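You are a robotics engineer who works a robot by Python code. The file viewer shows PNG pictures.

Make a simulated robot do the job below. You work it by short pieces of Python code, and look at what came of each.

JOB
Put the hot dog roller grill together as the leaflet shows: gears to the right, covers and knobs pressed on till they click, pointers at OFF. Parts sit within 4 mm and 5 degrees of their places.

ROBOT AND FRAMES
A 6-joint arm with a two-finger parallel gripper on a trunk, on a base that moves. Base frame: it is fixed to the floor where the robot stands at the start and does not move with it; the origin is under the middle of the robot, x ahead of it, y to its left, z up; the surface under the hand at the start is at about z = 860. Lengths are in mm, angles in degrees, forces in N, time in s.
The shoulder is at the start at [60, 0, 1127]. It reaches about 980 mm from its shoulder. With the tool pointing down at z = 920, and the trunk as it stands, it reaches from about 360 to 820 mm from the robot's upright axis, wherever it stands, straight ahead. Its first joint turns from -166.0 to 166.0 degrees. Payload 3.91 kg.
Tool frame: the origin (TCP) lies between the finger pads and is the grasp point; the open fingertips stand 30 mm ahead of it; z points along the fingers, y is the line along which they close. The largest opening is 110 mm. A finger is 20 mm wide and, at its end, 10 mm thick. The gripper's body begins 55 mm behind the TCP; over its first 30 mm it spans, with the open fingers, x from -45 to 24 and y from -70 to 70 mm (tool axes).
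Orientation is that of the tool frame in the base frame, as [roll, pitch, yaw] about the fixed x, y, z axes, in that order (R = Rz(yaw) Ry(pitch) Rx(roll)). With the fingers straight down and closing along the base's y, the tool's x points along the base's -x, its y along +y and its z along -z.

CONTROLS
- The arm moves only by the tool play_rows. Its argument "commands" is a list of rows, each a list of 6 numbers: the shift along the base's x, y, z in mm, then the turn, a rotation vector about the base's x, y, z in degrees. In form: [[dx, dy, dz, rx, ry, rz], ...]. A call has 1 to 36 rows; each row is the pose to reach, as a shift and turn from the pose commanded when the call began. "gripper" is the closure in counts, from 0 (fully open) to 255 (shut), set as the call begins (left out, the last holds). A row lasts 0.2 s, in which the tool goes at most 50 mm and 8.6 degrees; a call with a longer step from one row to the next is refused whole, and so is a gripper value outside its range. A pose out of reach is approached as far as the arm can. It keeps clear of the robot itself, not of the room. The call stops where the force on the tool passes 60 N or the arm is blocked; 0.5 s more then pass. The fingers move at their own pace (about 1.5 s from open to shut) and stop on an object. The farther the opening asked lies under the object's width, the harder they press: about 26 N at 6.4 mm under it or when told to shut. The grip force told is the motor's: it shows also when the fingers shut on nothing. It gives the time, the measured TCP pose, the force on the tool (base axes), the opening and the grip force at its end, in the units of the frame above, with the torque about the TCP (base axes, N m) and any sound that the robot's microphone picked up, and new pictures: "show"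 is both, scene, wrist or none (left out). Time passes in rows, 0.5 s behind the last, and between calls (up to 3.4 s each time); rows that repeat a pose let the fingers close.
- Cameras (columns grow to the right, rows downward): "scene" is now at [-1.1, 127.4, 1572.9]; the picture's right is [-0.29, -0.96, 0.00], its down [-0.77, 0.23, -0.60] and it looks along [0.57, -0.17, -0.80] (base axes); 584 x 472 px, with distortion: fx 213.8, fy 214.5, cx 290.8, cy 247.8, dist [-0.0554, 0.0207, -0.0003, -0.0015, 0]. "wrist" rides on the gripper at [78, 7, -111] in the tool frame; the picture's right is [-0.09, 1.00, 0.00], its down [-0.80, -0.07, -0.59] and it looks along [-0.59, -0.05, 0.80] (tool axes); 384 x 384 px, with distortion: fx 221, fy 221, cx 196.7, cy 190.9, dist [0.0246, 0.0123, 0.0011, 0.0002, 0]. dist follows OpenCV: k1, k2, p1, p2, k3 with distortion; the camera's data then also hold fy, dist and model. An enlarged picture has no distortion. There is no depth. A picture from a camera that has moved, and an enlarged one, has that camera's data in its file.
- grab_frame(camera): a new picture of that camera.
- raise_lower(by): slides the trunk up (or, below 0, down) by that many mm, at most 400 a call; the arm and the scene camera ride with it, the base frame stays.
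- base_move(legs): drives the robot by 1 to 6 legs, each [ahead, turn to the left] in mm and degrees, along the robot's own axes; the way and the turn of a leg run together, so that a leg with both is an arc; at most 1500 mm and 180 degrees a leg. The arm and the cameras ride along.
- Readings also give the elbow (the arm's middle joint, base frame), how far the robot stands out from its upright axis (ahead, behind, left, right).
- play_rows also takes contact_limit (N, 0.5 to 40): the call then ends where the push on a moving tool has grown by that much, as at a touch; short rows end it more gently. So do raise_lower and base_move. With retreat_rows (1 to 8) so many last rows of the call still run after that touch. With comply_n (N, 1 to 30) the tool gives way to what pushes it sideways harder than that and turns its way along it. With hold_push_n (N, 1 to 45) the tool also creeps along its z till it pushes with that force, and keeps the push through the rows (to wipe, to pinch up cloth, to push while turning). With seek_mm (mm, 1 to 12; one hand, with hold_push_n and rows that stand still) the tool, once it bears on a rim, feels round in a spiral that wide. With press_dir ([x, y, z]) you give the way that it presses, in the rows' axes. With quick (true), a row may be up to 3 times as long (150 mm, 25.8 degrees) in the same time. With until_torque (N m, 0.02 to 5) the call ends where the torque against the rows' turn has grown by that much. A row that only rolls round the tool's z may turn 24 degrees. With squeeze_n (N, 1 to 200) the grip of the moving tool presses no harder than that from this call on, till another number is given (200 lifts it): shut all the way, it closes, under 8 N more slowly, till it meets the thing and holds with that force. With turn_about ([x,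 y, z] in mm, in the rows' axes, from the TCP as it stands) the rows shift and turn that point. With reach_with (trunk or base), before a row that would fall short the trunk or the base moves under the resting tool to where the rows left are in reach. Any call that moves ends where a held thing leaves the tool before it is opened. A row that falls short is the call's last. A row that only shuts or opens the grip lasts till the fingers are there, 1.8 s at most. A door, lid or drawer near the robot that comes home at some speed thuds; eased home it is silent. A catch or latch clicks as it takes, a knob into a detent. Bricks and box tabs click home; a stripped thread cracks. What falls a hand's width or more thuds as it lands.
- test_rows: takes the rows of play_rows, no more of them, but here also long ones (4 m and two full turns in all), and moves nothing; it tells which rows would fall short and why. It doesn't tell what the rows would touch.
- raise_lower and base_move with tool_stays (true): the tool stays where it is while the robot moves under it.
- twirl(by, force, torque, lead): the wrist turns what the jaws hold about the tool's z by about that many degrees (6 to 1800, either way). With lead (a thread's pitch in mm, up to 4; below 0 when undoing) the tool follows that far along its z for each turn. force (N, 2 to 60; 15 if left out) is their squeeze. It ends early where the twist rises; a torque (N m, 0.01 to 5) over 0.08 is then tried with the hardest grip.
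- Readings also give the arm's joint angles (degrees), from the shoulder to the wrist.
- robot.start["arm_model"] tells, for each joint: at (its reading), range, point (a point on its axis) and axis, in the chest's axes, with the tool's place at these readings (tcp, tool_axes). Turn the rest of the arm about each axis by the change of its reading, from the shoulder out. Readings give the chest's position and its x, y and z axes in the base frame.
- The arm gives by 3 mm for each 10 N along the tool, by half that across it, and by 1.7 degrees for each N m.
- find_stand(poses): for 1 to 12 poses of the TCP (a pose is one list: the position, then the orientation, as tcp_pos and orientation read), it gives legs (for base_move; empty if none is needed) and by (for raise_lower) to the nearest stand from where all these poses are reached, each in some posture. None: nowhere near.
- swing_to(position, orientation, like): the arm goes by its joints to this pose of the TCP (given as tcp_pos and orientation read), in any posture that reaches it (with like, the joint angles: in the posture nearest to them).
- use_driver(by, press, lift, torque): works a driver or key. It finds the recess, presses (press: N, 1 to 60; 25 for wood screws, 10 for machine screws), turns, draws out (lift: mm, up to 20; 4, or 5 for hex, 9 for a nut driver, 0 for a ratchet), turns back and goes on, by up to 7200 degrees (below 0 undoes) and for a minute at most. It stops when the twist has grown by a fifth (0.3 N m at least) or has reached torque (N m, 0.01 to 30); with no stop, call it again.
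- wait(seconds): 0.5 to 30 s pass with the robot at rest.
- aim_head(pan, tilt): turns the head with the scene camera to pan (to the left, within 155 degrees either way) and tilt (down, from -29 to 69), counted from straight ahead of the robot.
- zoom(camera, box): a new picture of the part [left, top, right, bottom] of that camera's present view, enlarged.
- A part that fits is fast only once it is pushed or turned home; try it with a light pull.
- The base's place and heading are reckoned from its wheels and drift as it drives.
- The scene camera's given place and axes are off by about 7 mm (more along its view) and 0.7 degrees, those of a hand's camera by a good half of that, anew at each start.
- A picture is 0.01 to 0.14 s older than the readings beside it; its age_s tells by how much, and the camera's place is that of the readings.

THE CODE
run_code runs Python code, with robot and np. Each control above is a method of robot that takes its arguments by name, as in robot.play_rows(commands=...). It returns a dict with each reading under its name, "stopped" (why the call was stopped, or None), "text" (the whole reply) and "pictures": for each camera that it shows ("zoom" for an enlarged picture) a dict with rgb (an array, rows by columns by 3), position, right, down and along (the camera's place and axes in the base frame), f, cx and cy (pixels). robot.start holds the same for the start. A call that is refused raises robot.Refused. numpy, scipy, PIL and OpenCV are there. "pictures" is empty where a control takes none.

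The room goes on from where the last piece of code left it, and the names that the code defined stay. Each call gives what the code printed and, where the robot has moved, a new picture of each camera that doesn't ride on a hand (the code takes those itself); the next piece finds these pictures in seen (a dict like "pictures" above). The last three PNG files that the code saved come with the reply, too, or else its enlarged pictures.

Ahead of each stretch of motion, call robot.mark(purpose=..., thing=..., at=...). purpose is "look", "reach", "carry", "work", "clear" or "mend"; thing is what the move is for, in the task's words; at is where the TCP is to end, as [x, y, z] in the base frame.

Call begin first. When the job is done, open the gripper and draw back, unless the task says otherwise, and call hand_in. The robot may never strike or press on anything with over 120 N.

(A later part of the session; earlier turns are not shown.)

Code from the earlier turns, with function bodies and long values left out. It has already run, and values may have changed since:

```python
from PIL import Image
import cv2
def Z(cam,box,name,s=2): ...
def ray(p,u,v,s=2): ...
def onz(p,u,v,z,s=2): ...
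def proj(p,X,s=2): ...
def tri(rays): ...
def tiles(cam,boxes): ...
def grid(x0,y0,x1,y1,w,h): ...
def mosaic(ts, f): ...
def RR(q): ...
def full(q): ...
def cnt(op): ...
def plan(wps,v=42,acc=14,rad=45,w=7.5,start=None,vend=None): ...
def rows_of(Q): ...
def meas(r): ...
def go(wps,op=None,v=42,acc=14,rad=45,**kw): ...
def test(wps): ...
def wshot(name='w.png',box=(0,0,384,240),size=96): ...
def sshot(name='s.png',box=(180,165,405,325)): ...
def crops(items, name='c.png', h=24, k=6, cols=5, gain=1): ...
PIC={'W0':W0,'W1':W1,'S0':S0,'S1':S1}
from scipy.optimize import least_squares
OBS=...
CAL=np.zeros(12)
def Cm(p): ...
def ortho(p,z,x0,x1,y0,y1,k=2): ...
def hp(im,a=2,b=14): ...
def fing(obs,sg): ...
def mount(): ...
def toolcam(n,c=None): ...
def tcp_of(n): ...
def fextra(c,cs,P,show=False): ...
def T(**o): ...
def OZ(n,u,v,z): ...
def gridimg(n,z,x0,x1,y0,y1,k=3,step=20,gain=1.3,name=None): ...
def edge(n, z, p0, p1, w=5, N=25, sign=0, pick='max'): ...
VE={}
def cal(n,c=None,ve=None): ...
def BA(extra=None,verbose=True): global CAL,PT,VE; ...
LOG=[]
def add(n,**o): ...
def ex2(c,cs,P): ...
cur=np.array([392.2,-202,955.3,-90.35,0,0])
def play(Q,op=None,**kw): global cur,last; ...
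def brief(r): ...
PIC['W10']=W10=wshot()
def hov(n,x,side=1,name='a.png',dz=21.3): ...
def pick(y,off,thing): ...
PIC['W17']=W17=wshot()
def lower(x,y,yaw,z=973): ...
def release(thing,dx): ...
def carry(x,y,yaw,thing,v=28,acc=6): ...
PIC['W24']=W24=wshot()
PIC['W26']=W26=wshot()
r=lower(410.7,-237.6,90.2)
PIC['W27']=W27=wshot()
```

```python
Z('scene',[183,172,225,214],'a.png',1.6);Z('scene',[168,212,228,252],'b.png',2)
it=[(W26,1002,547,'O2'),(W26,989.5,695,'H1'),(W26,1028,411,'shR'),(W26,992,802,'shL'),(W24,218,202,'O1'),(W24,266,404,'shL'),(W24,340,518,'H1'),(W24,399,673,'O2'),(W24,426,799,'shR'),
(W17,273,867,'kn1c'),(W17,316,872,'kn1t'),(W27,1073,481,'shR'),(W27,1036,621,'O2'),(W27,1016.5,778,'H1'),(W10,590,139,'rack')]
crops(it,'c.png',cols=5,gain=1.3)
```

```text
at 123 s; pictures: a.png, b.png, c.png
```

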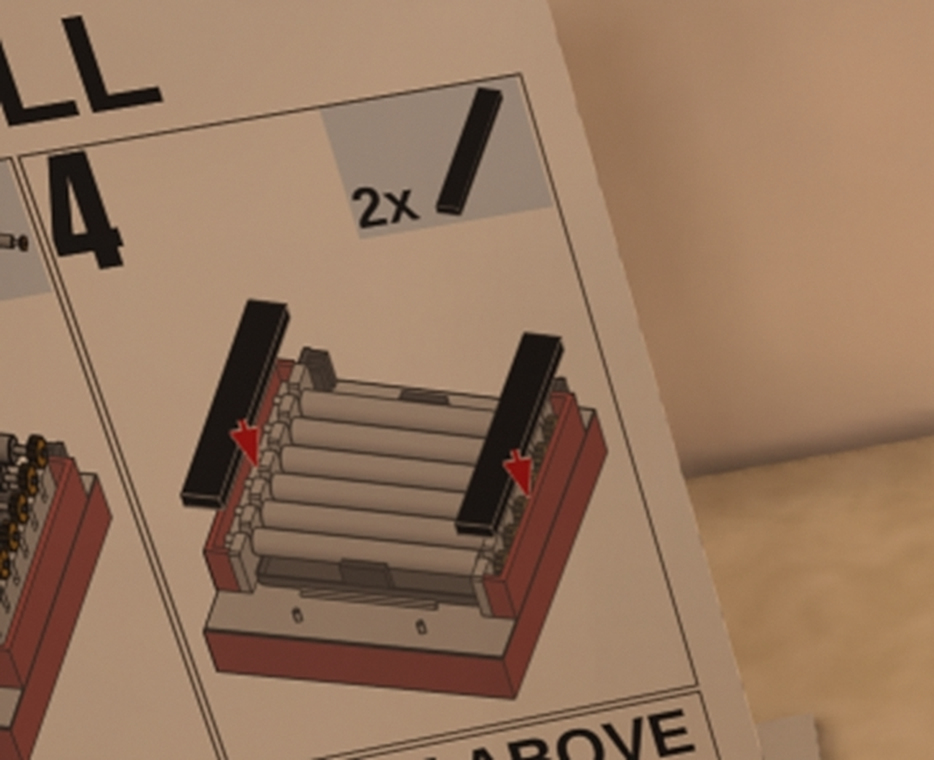

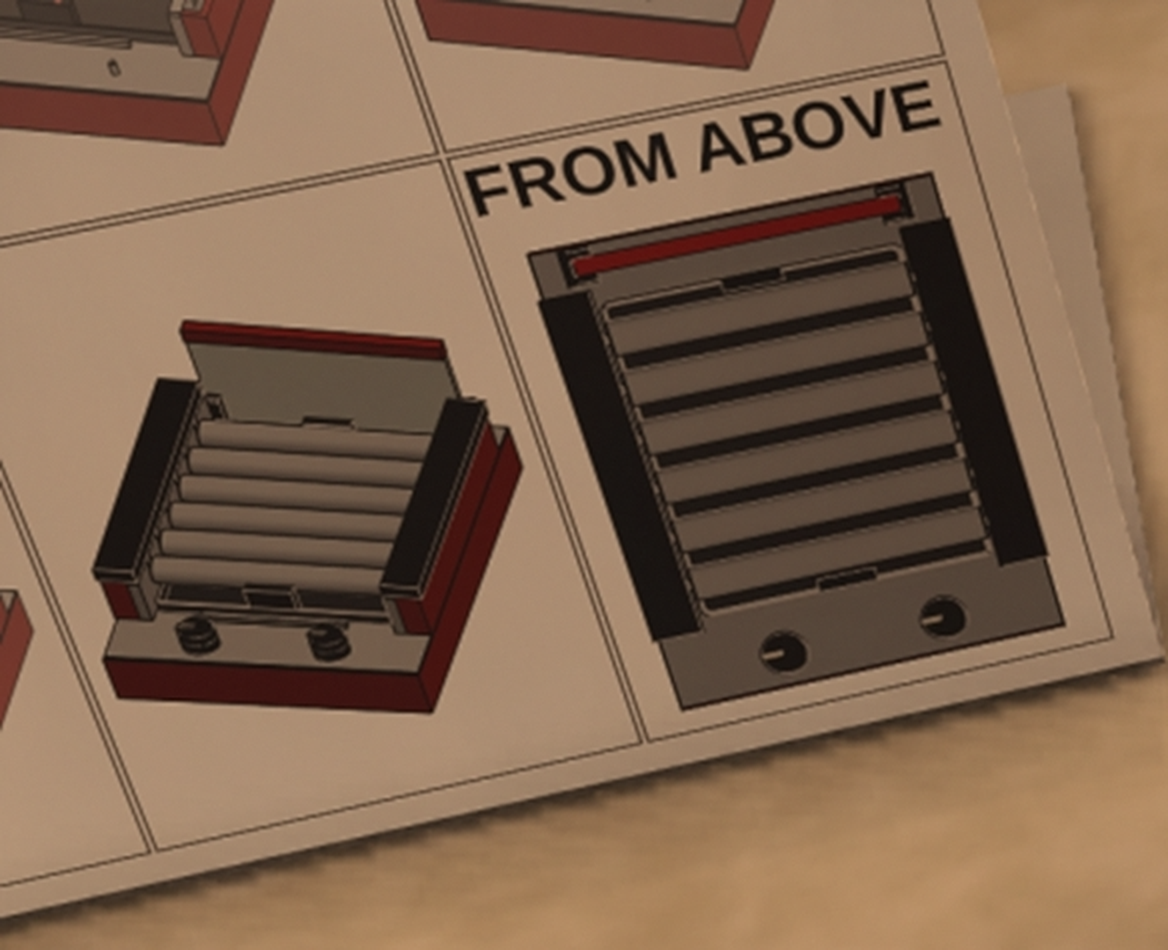

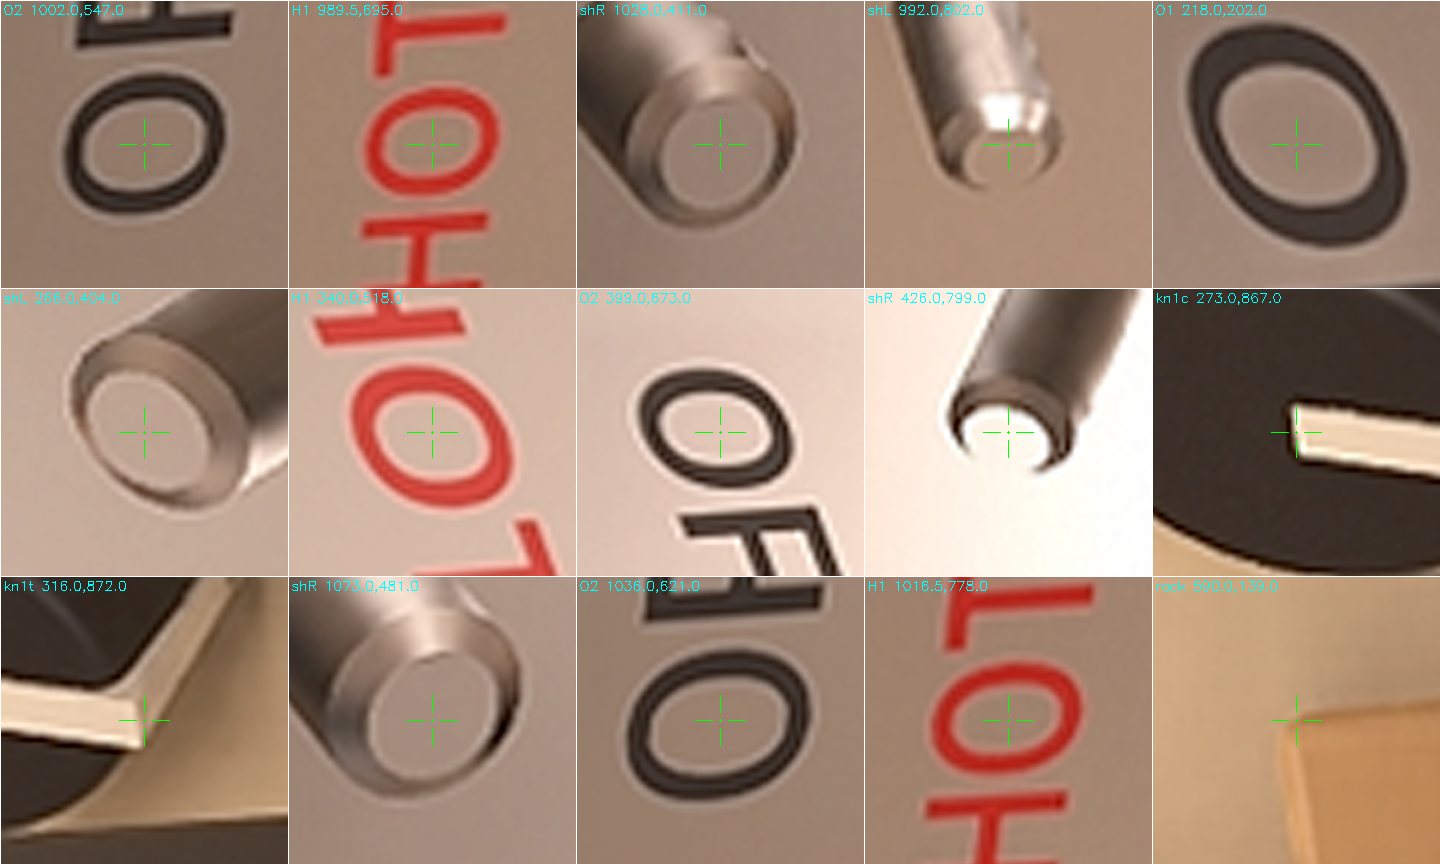

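```python
add('O2',W26=(1002,546.8),W24=(398.2,672.3),W27=(1035.6,621.8));add('H1',W26=(989.5,694.6),W24=(340,518.8),W27=(1016.2,777.8))
add('shaftR',W26=(1027.3,412.2),W24=(425.6,800.3),W27=(1073,480.5));add('shaftL',W26=(991.4,804.6),W24=(266.3,404));add('O1',W24=(218.2,200.4))
add('kn1c',W17=(273,866.8));add('kn1t',W17=(315,872.7))
def BA(extra=None,verbose=True):
    global CAL,PT,VE
    names=list(OBS);vs=sorted({k for o in OBS.values() for k in o})
    def res(x,show=False):
        c=x[:12];ve={n:x[12+6*i:18+6*i] for i,n in enumerate(vs)}
        cs={n:cal(n,c,ve) for n in vs};out=[];P={}
        for n in names:
            X,_=tri([ray(cs[k],*uv,1) for k,uv in OBS[n].items()]);P[n]=X
            e=[(proj(cs[k],X,1)[0]-uv) for k,uv in OBS[n].items()]
            sg=[np.hypot(.5,.12*cs[k]['f']/np.linalg.norm(X-cs[k]['position'])) for k in OBS[n]]
            out+=list(np.ravel(np.array(e)/np.array(sg)[:,None]))
            if show: print(n,X,dict(zip(OBS[n],[round(float(np.linalg.norm(x)),1) for x in e])))
        out+=list(c/np.array([3,3,4,.5,.5,.5,5,5,9,.6,.6,.6]))
        for n in vs: out+=list(ve[n]/(np.array([.6,.6,.6,.1,.1,.1]) if n[0]=='W' else np.array([.3,.3,.3,.03,.03,.03])))
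        if extra: out+=list(extra(c,cs,P))
        return (np.array(out),P,ve) if show is not False else np.array(out)
    s=least_squares(res,np.r_[CAL,np.ravel([VE.get(n,np.zeros(6)) for n in vs])],loss='soft_l1',f_scale=2,max_nfev=10);CAL=s.x[:12]
    _,PT,VE=res(s.x,verbose or None)
    print('CAL',CAL.round(2).tolist(),'sd',np.sqrt(np.diag(np.linalg.inv(s.jac.T@s.jac)))[:12].round(2).tolist())
    if verbose: print({n:v.round(2).tolist() for n,v in VE.items() if n[0]=='W'})
MT=mount();print(MT[0].round(2).tolist());BA(ex2)
ZT=(PT['wRL'][2]+PT['wallFLtop'][2])/2;ZD=PT['O1'][2]
ims=[gridimg(n,878,315,600,5,65,4,step=10,gain=1.8) for n in ['W0','W1','W10','S1','S10']]
Image.fromarray(np.hstack(ims)).save('a.png')
ims=[gridimg(n,878,680,755,-370,-85,4,step=10,gain=1.8) for n in ['W2','W13','W17','S0']]
Image.fromarray(np.vstack(ims)).save('b.png')
```

```text
[78.08, 7.1, -111.24]
deckFL [325.6 -70.7 917.7] {'W0': 0.4, 'W1': 0.3, 'S1': 0.2, 'S8': 0.3}
O1 [ 348.6 -111.3  919.5] {'W0': 0.2, 'W1': 0.3, 'S1': 0.6, 'W8': 0.3, 'S0': 0.7, 'W24': 0.4}
wallFLtop [376.7 -69.9 966.7] {'W0': 0.5, 'W1': 0.5, 'S1': 0.2, 'S8': 0.3}
shaftL [ 348.4 -147.3  930.8] {'W0': 0.2, 'W1': 0.4, 'S1': 0.2, 'W8': 0.1, 'S0': 0.2, 'S8': 0.3, 'W26': 0.4, 'W24': 0.2}
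lk1 [612.8 238.1 876.3] {'W0': 0.1, 'W1': 0.1, 'S1': 0.1}
lk2 [611.2 319.1 876.7] {'W0': 0.4, 'W1': 0.1, 'S1': 0.3}
lk0 [609.6 228.5 872.1] {'W0': 0.4, 'W1': 0.2, 'S1': 0.2}
lk3 [608.3 327.8 872. ] {'W0': 0.1, 'W1': 0.1, 'S1': 0.1}
rackfr [516.5  73.1 866.9] {'W0': 0.2, 'W1': 0.2}
wRL [626.4 -70.2 966.1] {'W2': 0.3, 'S1': 0.4, 'W0': 0.3, 'W4': 0.7, 'S8': 0.2, 'W7': 0.1}
dRL [657.5 -70.8 917.9] {'W2': 0.8, 'W0': 0.1, 'W4': 0.4, 'W3': 0.2, 'W7': 0.6}
tab [687.6 -33.4 894. ] {'W2': 0.1, 'S1': 0.3, 'W0': 0.4, 'W1': 0.4}
tooth7 [598.7 -95.5 966.5] {'W2': 0.4, 'W1': 0.1, 'S2': 0.2, 'W4': 1.1, 'W7': 0.2}
kn1c [786.  -96.7 882.4] {'W4': 0.3, 'S4': 0.5, 'W17': 0.9}
kn1t [771.2 -92.3 881.9] {'W4': 0.2, 'S4': 0.3, 'W17': 0.7}
H1 [ 348.6 -177.7  919.4] {'W8': 0.9, 'W1': 0.9, 'S0': 1.6, 'W26': 0.3, 'W24': 1.3, 'W27': 0.6}
O2 [ 348.6 -221.2  919.2] {'W8': 0.4, 'W1': 0.3, 'S0': 0.3, 'W26': 0.3, 'W24': 0.2, 'W27': 0.3}
shaftR [ 348.5 -257.   930.6] {'W1': 0.3, 'S2': 0.1, 'S0': 0.4, 'W26': 0.1, 'W24': 0.5, 'W27': 0.2}
CAL [1.68, 0.87, -4.01, -0.08, 0.91, -0.04, 2.03, 6.4, 0.99, 0.32, 0.05, -0.59] sd [0.32, 0.57, 0.64, 0.09, 0.1, 0.08, 1.64, 1.61, 1.31, 0.11, 0.11, 0.09]
{'W0': [0.12, -0.2, 0.55, 0.02, -0.0, 0.03], 'W1': [-0.25, -0.12, -0.7, 0.06, 0.02, -0.02], 'W17': [-0.01, 0.17, -0.06, -0.04, -0.01, -0.03], 'W2': [-0.82, 0.41, 0.85, -0.07, -0.13, -0.02], 'W24': [-0.23, 0.36, -0.0, -0.03, -0.03, -0.03], 'W26': [0.62, -0.0, -0.05, 0.01, 0.08, 0.01], 'W27': [-0.24, 0.22, 0.25, -0.01, -0.02, -0.01], 'W3': [0.56, -0.32, 0.15, 0.02, 0.03, 0.02], 'W4': [-0.69, 0.49, -0.85, -0.06, -0.03, -0.09], 'W7': [0.6, -0.66, -0.24, 0.06, 0.08, 0.03], 'W8': [1.08, -0.3, 0.27, 0.03, 0.09, 0.09]}
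at 123 s; pictures: a.png, b.png
```

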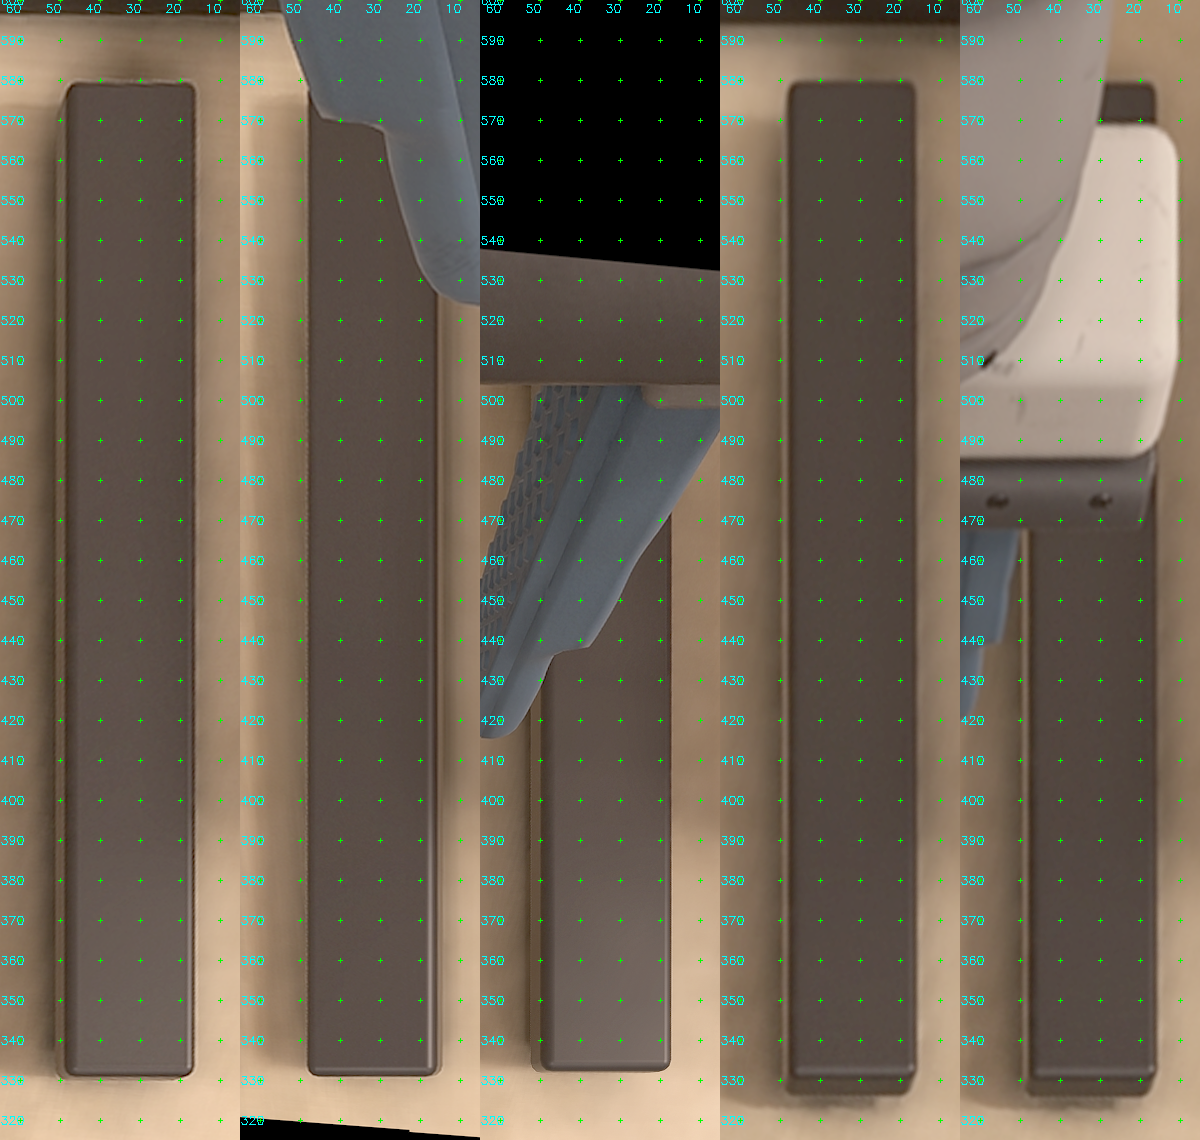

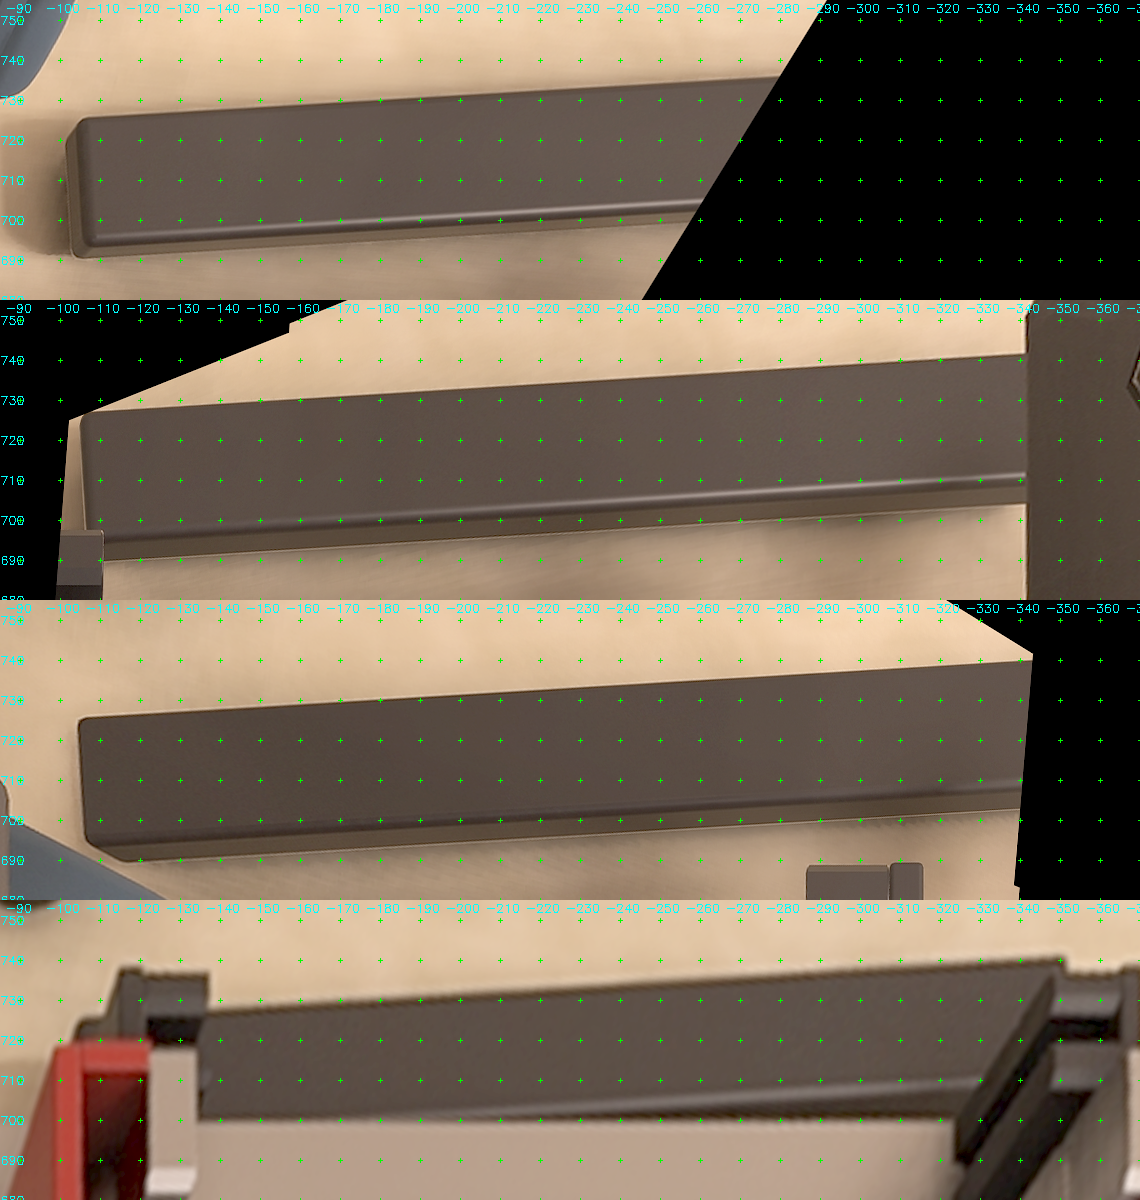

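```python
H=cv2.getPerspectiveTransform(np.float32([(528,253),(933,173),(1064,625),(682,711)]),np.float32([(658.5,132.5),(658.5,-132.5),(324.6,-132.5),(324.6,132.5)]))
print(cv2.perspectiveTransform(np.float32([[(539,301),(588,291),(700,631),(653,641),(902,228),(949,218),(1048,554),(1001,565),(573,262),(578,277),(898,197),(902,212),(785,652),(943,617)]]),H)[0])
ims=[gridimg(n,ZT,365,670,-115,-60,4,step=10,gain=1.5) for n in ['W1','W7','S0']]+[gridimg(n,ZT,365,670,-345,-290,4,step=10,gain=1.5) for n in ['W26','W17','S0']]
Image.fromarray(np.hstack(ims)).save('a.png')
Z('scene',[275,268,305,293],'b.png',1.5);
```

```text
[[ 625.7  135.6]
 [ 625.9  104. ]
 [ 378.5  104.3]
 [ 378.7  135.9]
 [ 625.9 -102.7]
 [ 626.3 -134.4]
 [ 378.6 -135.5]
 [ 378.1 -102.5]
 [ 646.8  107.2]
 [ 636.4  107.2]
 [ 647.1 -105.9]
 [ 636.6 -105.7]
 [ 350.2   54.8]
 [ 350.   -54.3]]
at 123 s; pictures: a.png, b.png
```

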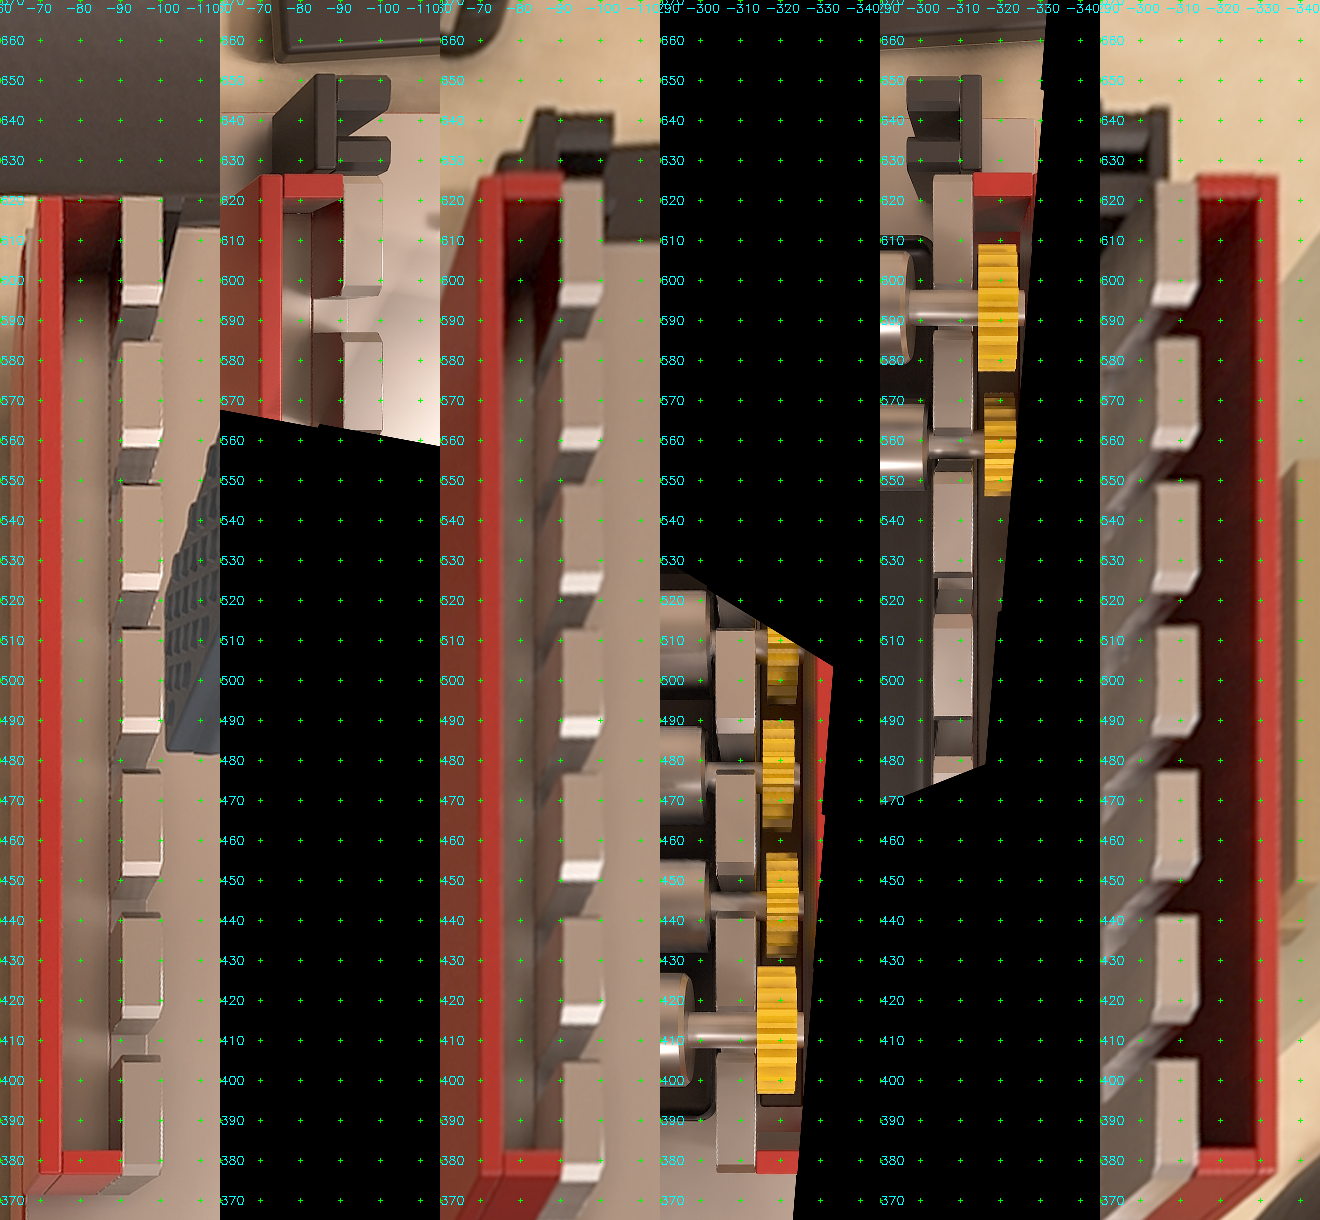

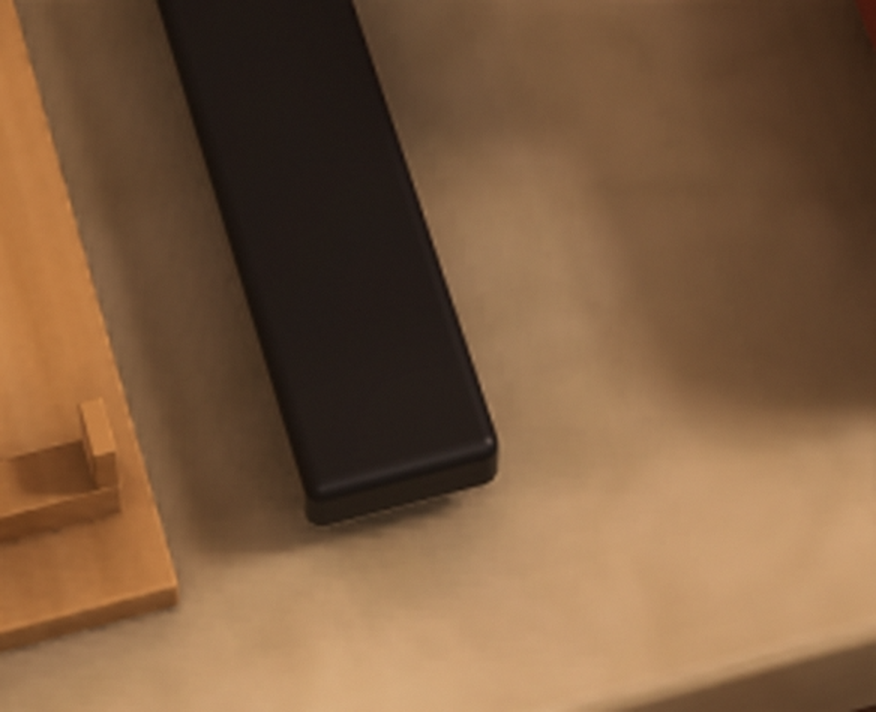

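```python
release('sixth roller',-0.5)
robot.mark(purpose='reach',thing='first cover',at=[455.8,32.6,901])
r=play(plan([[cur[0],cur[1],1030,cur[3]],[455.5,32.6,1030,0],[455.5,32.6,901,0]],rad=[28,50],acc=11),op=46)
PIC['W28']=W28=wshot();print(tcp_of('W28')[0],LOG[-3:])
```

```text
t 124.3 pose [ 411.  -238.3  976.6   90.2   -0.1   -0.1] F [0.4, -0.5, 0.2] T [0.01, 0.03, 0.0] op 28.0 g 0.1 stop: None {}
t 125.5 pose [ 410.4 -237.  1002.9   90.2   -0.1   -0.1] F [0.2, -0.1, -0.4] T [0.01, 0.02, -0.01] op 28.0 g 0.0 stop: None {}
t 129.7 pose [456.5  31.3 901.7   0.    0.2   0. ] F [0.0, -0.5, 0.7] T [-0.01, 0.02, 0.02] op 46.4 g 0.0 stop: None {}
[456.1  31.2 902.1] [array([ 0.8, -0.7,  0. ,  0. , -0.1, -0.1]), array([ 0.2,  0.6, -0.1,  0. , -0.1, -0.1]), array([ 1. , -1.3,  0.7,  0. ,  0.2,  0. ])]
at 130 s; pictures: scene, w.png
```

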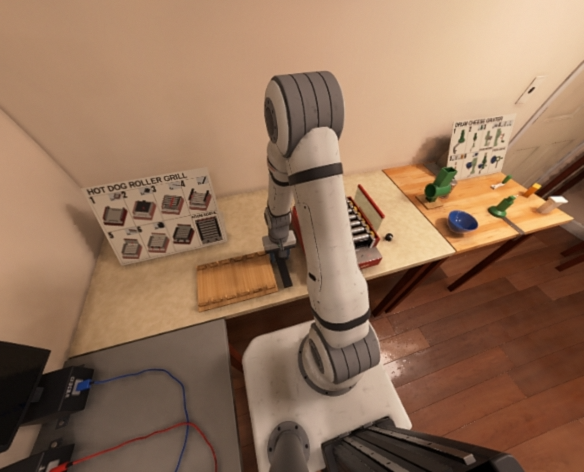

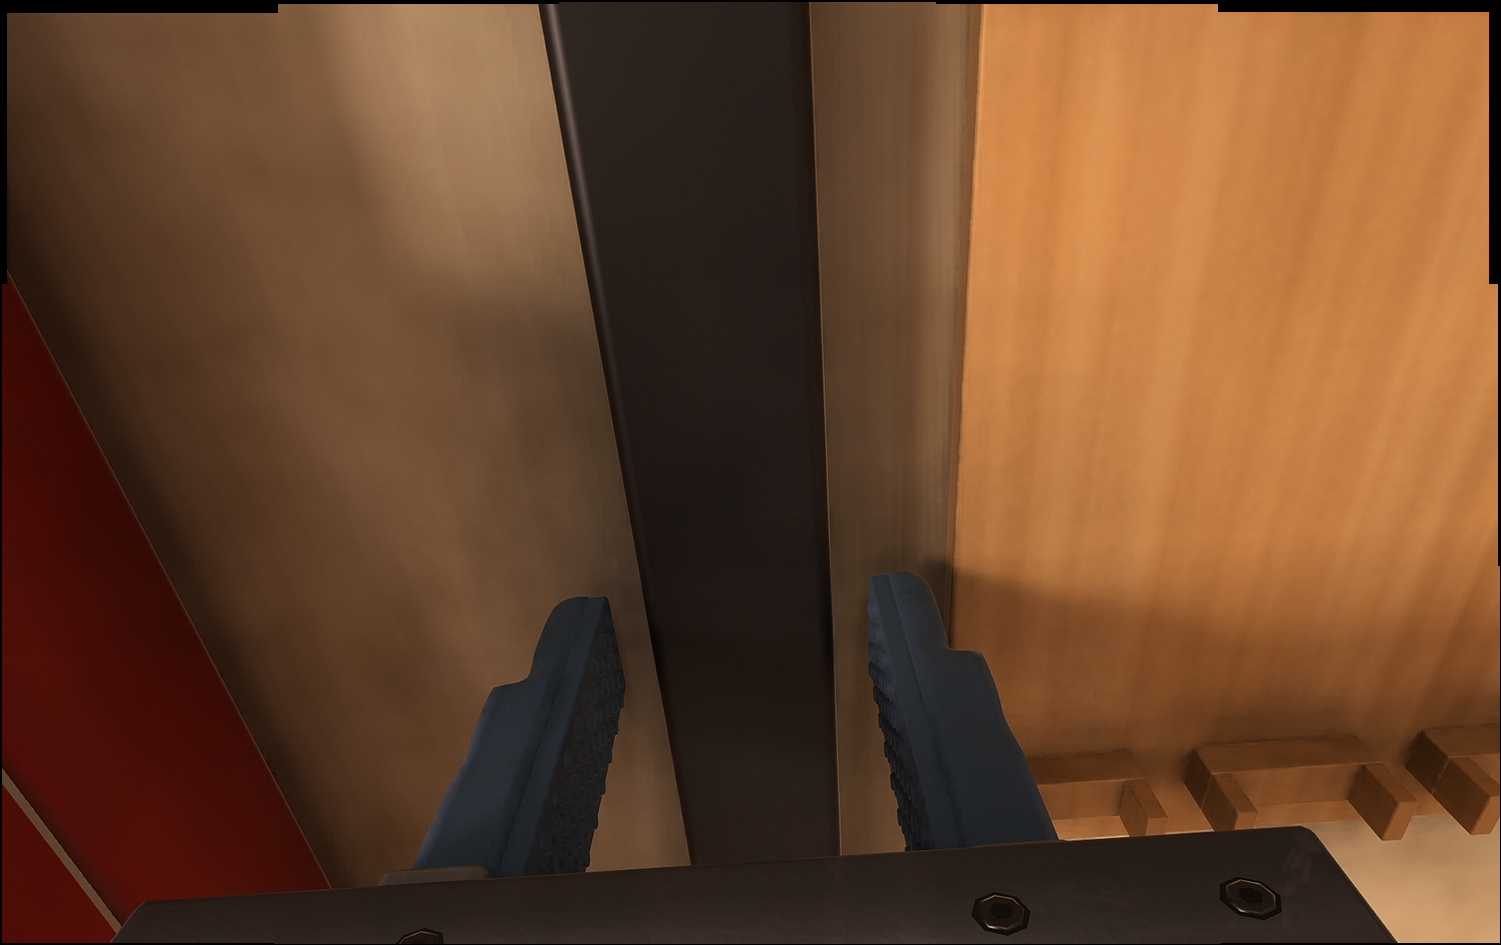

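```python
ims=[gridimg(n,891,470,515,110,230,8,step=10,gain=1.5) for n in ['W0','W1','W28']]
Image.fromarray(np.vstack(ims)).save('a.png')
for z in (876,878,880):
    print(z,edge('W28',z,(380,16),(440,16),w=3,sign=-1),edge('W28',z,(380,48),(440,48),w=3,sign=1))
print(edge('W1',878,(380,48),(440,48),w=3,sign=1),edge('W0',878,(380,16),(440,16),w=3,sign=-1))
```

```text
876 (array([380. ,  14.7]), array([440. ,  14.7]), 0.02, 0.01) (array([380. ,  47.7]), array([440. ,  47.6]), -0.13, 0.02)
878 (array([380. ,  15.1]), array([440. ,  15.1]), 0.0, 0.0) (array([380. ,  47.6]), array([440. ,  47.5]), -0.13, 0.02)
880 (array([380. ,  15.4]), array([440. ,  15.5]), 0.08, 0.03) (array([380. ,  47.5]), array([440. ,  47.4]), -0.13, 0.02)
(array([380. ,  48.2]), array([440. ,  48.2]), -0.07, 0.02) (array([380. ,  16.4]), array([440. ,  16.4]), 0.0, 0.0)
at 130 s; pictures: a.png
```

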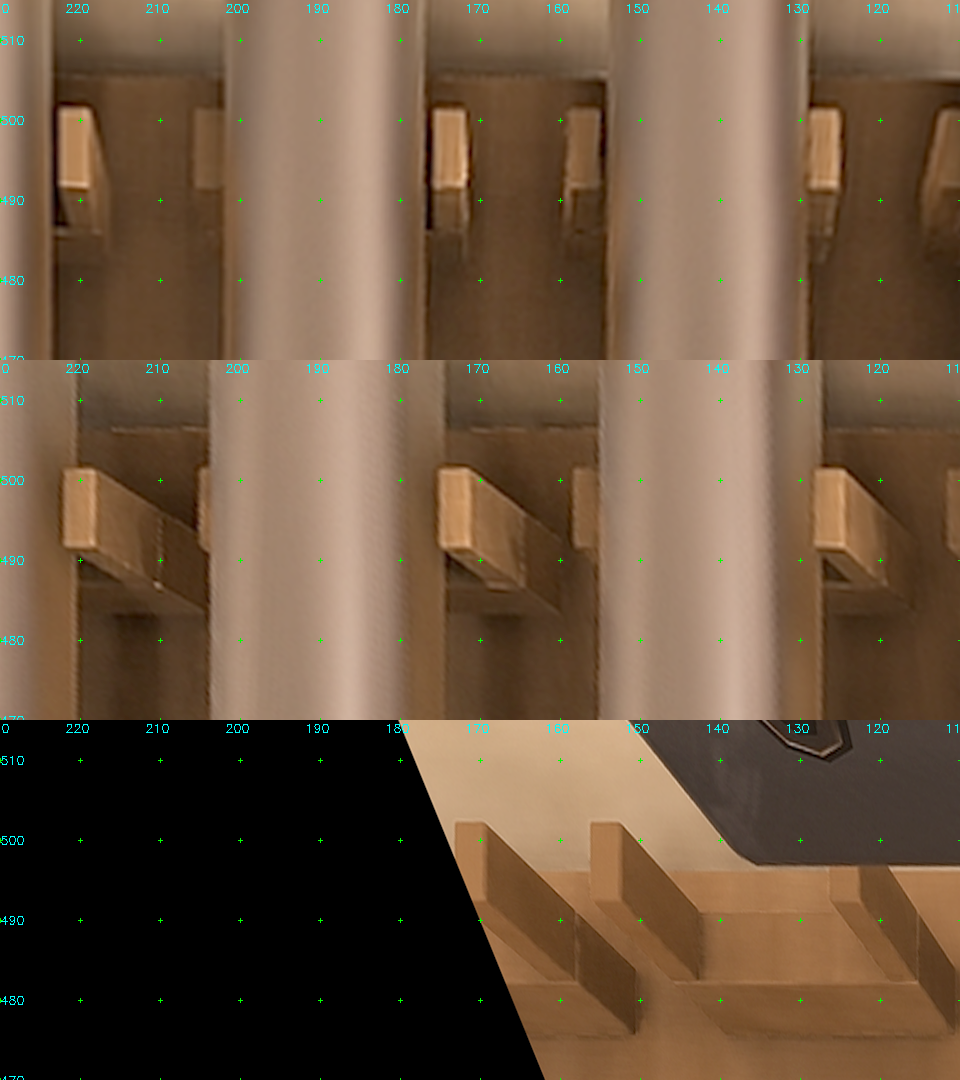

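```python
r=play([[455.5,32.6,900,0]],op=0);zg=meas(r)[2]
assert 30<r['opening']<33.5
robot.mark(purpose='carry',thing='first cover',at=[501.2,-82.7,997])
r=play(plan([[455.5,32.6,1030,0],[501.0,-82.5,1030,-0.05],[501.0,-82.5,1014,-0.05]],v=28,acc=7,rad=[55,14]))
PIC['W29']=W29=wshot();print(tcp_of('W29')[0]);PIC['S29']=S29=sshot(box=(260,150,405,295))
```

```text
t 130.5 pose [454.8  32.4 900.8   0.    0.2   0. ] F [-0.3, 0.5, -0.2] T [0.02, 0.0, 0.0] op 32.0 g 25.8 stop: None {}
t 133.5 pose [ 502.   -83.6 1013.2    0.    -0.2   -0. ] F [-0.1, -0.6, -1.1] T [-0.01, -0.02, -0.02] op 32.0 g 25.9 stop: None {}
[ 501.7  -83.7 1015. ]
at 133 s; pictures: scene, w.png, s.png
```

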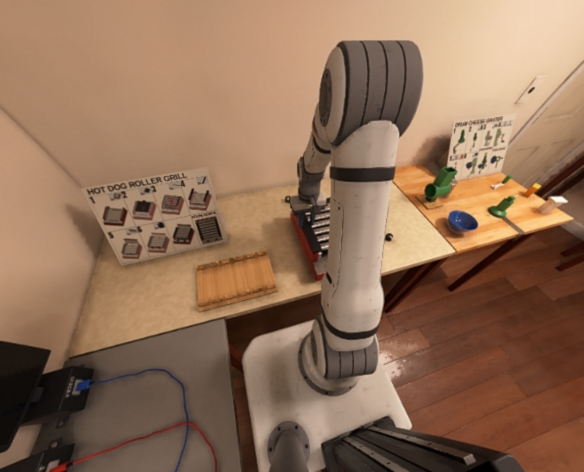

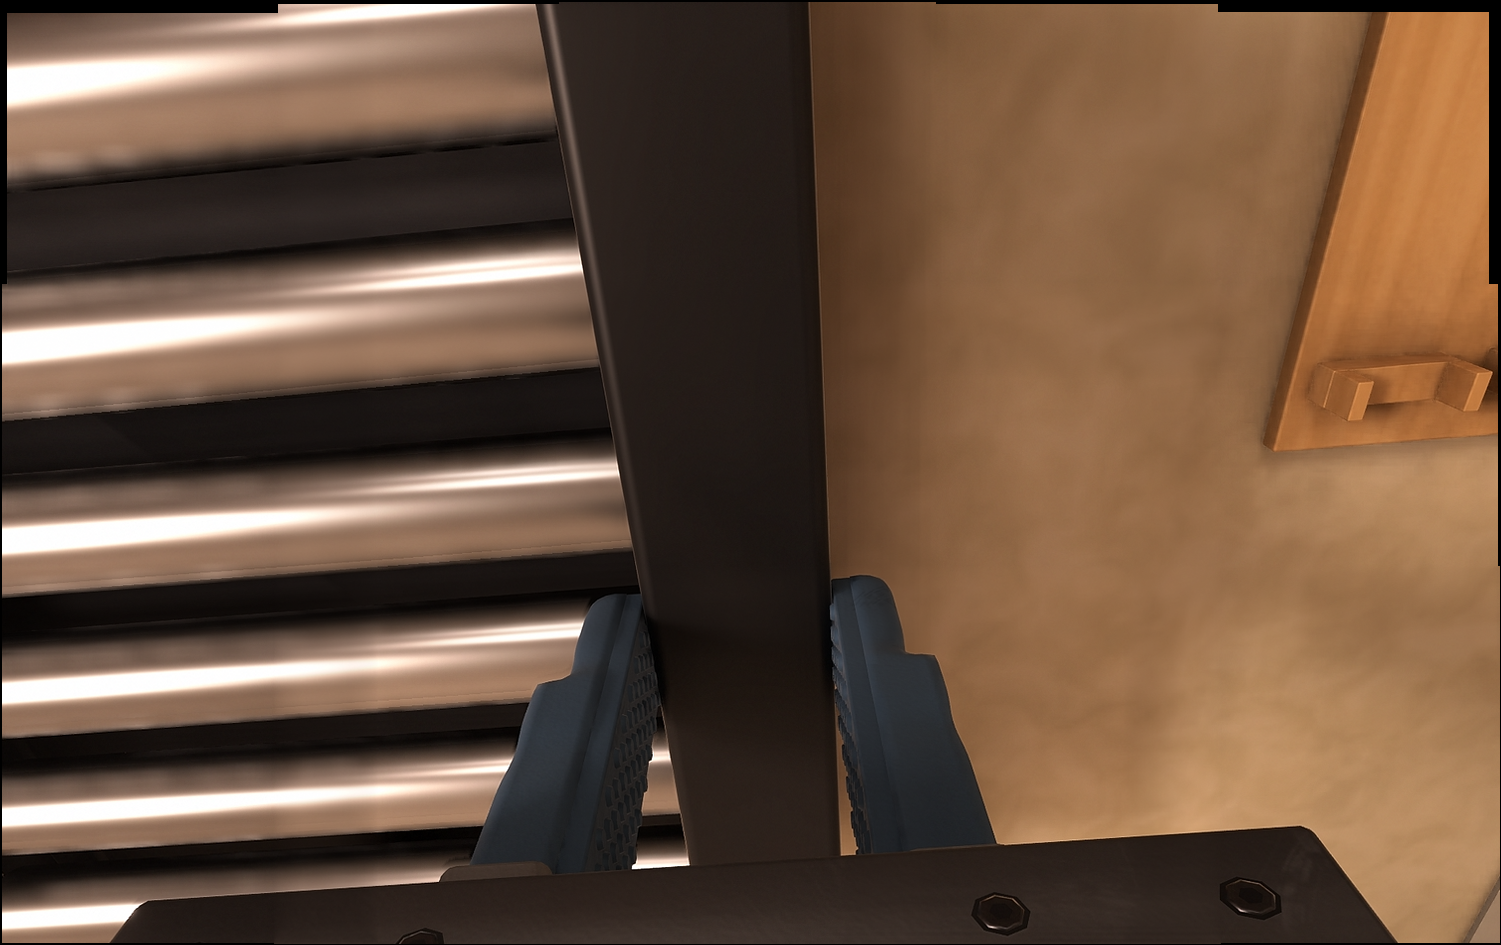

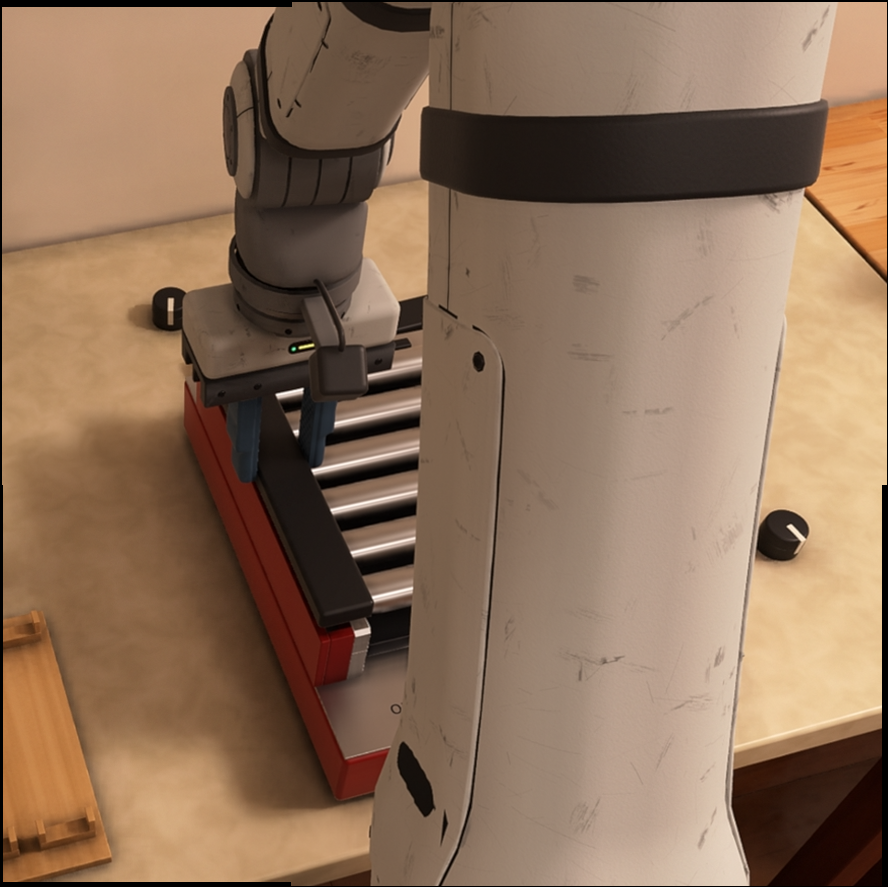

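```python
ims=[gridimg('S29',z,360,480,-115,-55,8,step=5,gain=1.8) for z in (ZT,878+114)]+[gridimg('S26',878,314,434,0,60,8,step=5,gain=1.8)]
Image.fromarray(np.hstack(ims)).save('a.png')
print(OZ('W29',1273,450,PT['rackfr'][2]),PT['rackfr'])
for x in (447,483,519): print(edge('W29',952.5,(x+12.5,-115),(x+12.5,-175),w=3,sign=-1))
```

```text
[518.5  72.3 866.9] [516.5  73.1 866.9]
(array([ 460.5, -115. ]), array([ 460.7, -175. ]), -89.77, 0.02)
(array([ 497.9, -115. ]), array([ 496.7, -175. ]), -91.1, 0.16)
(array([ 534.1, -115. ]), array([ 534., -175.]), -90.08, 0.07)
at 133 s; pictures: a.png
```

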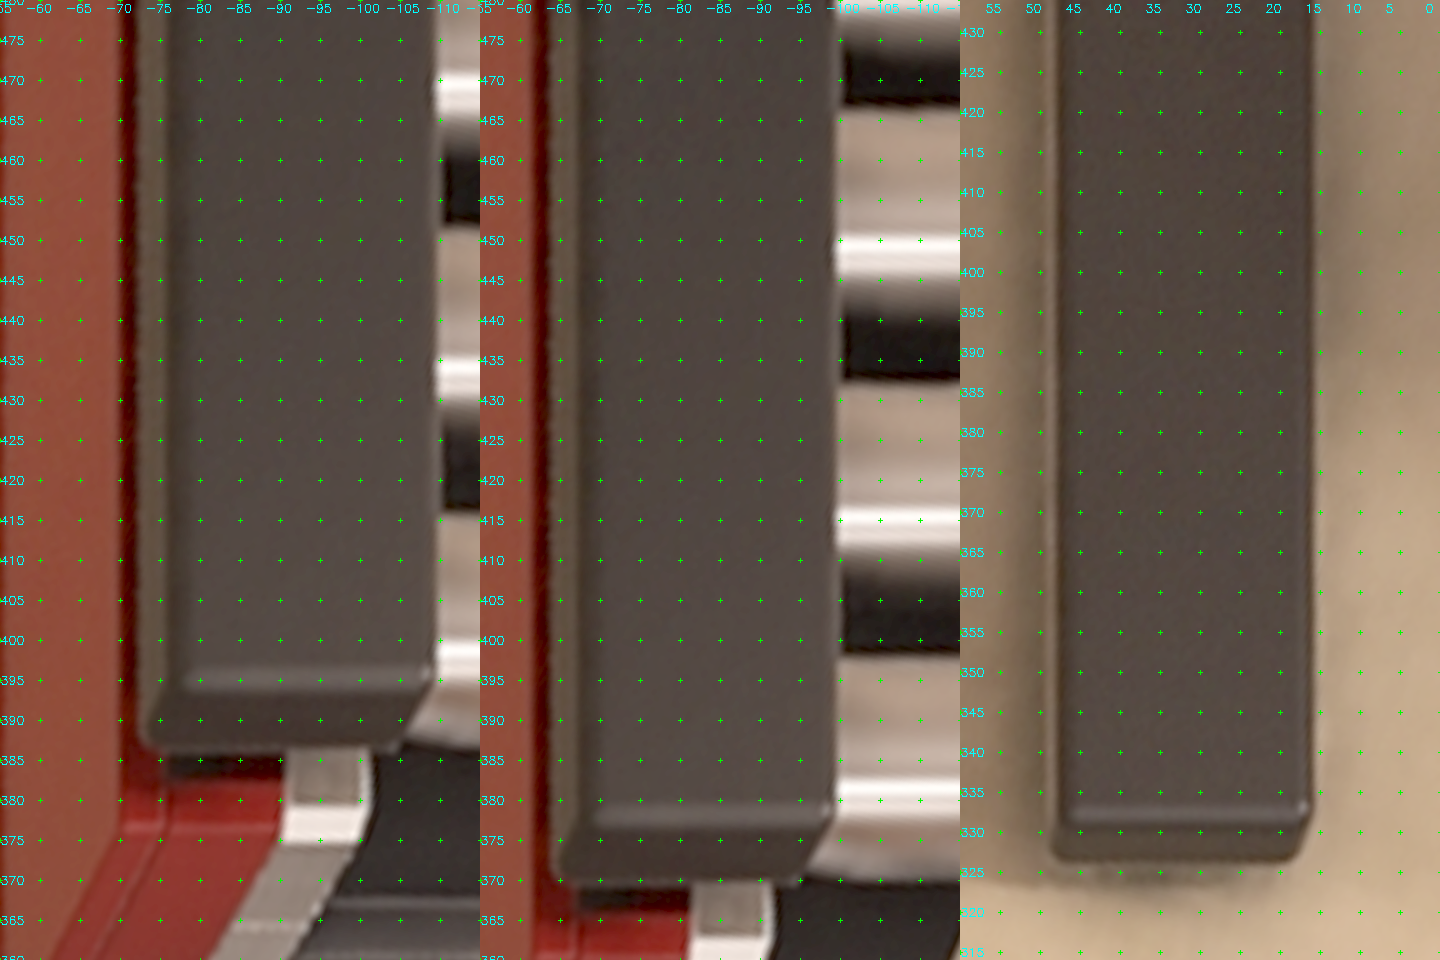

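```python
r=play(plan([[500.7,-82.5,995,-0.05]],v=3,acc=2),contact_limit=6)
print(cur);PIC['W30']=W30=wshot(box=(100,0,280,240));print(tcp_of('W30')[0]);Z('scene',[285,215,335,275],'s.png',1.8);
```

```text
t 135.4 pose [ 500.8  -81.9 1002.6   -0.    -0.1   -0.1] F [-1.3, 0.4, 0.6] T [0.11, -0.08, 0.03] op 32.0 g 25.9 stop: stopped in row 7: the force on the tool changed by as much as was asked; the commanded pose now lies on the row's line, as far along as the tool got {'heard': 'snap'}
[ 500.8  -82.5 1002.6   -0.1    0.     0. ]
[ 501.   -83.3 1002. ]
at 135 s; pictures: scene, w.png, s.png
```

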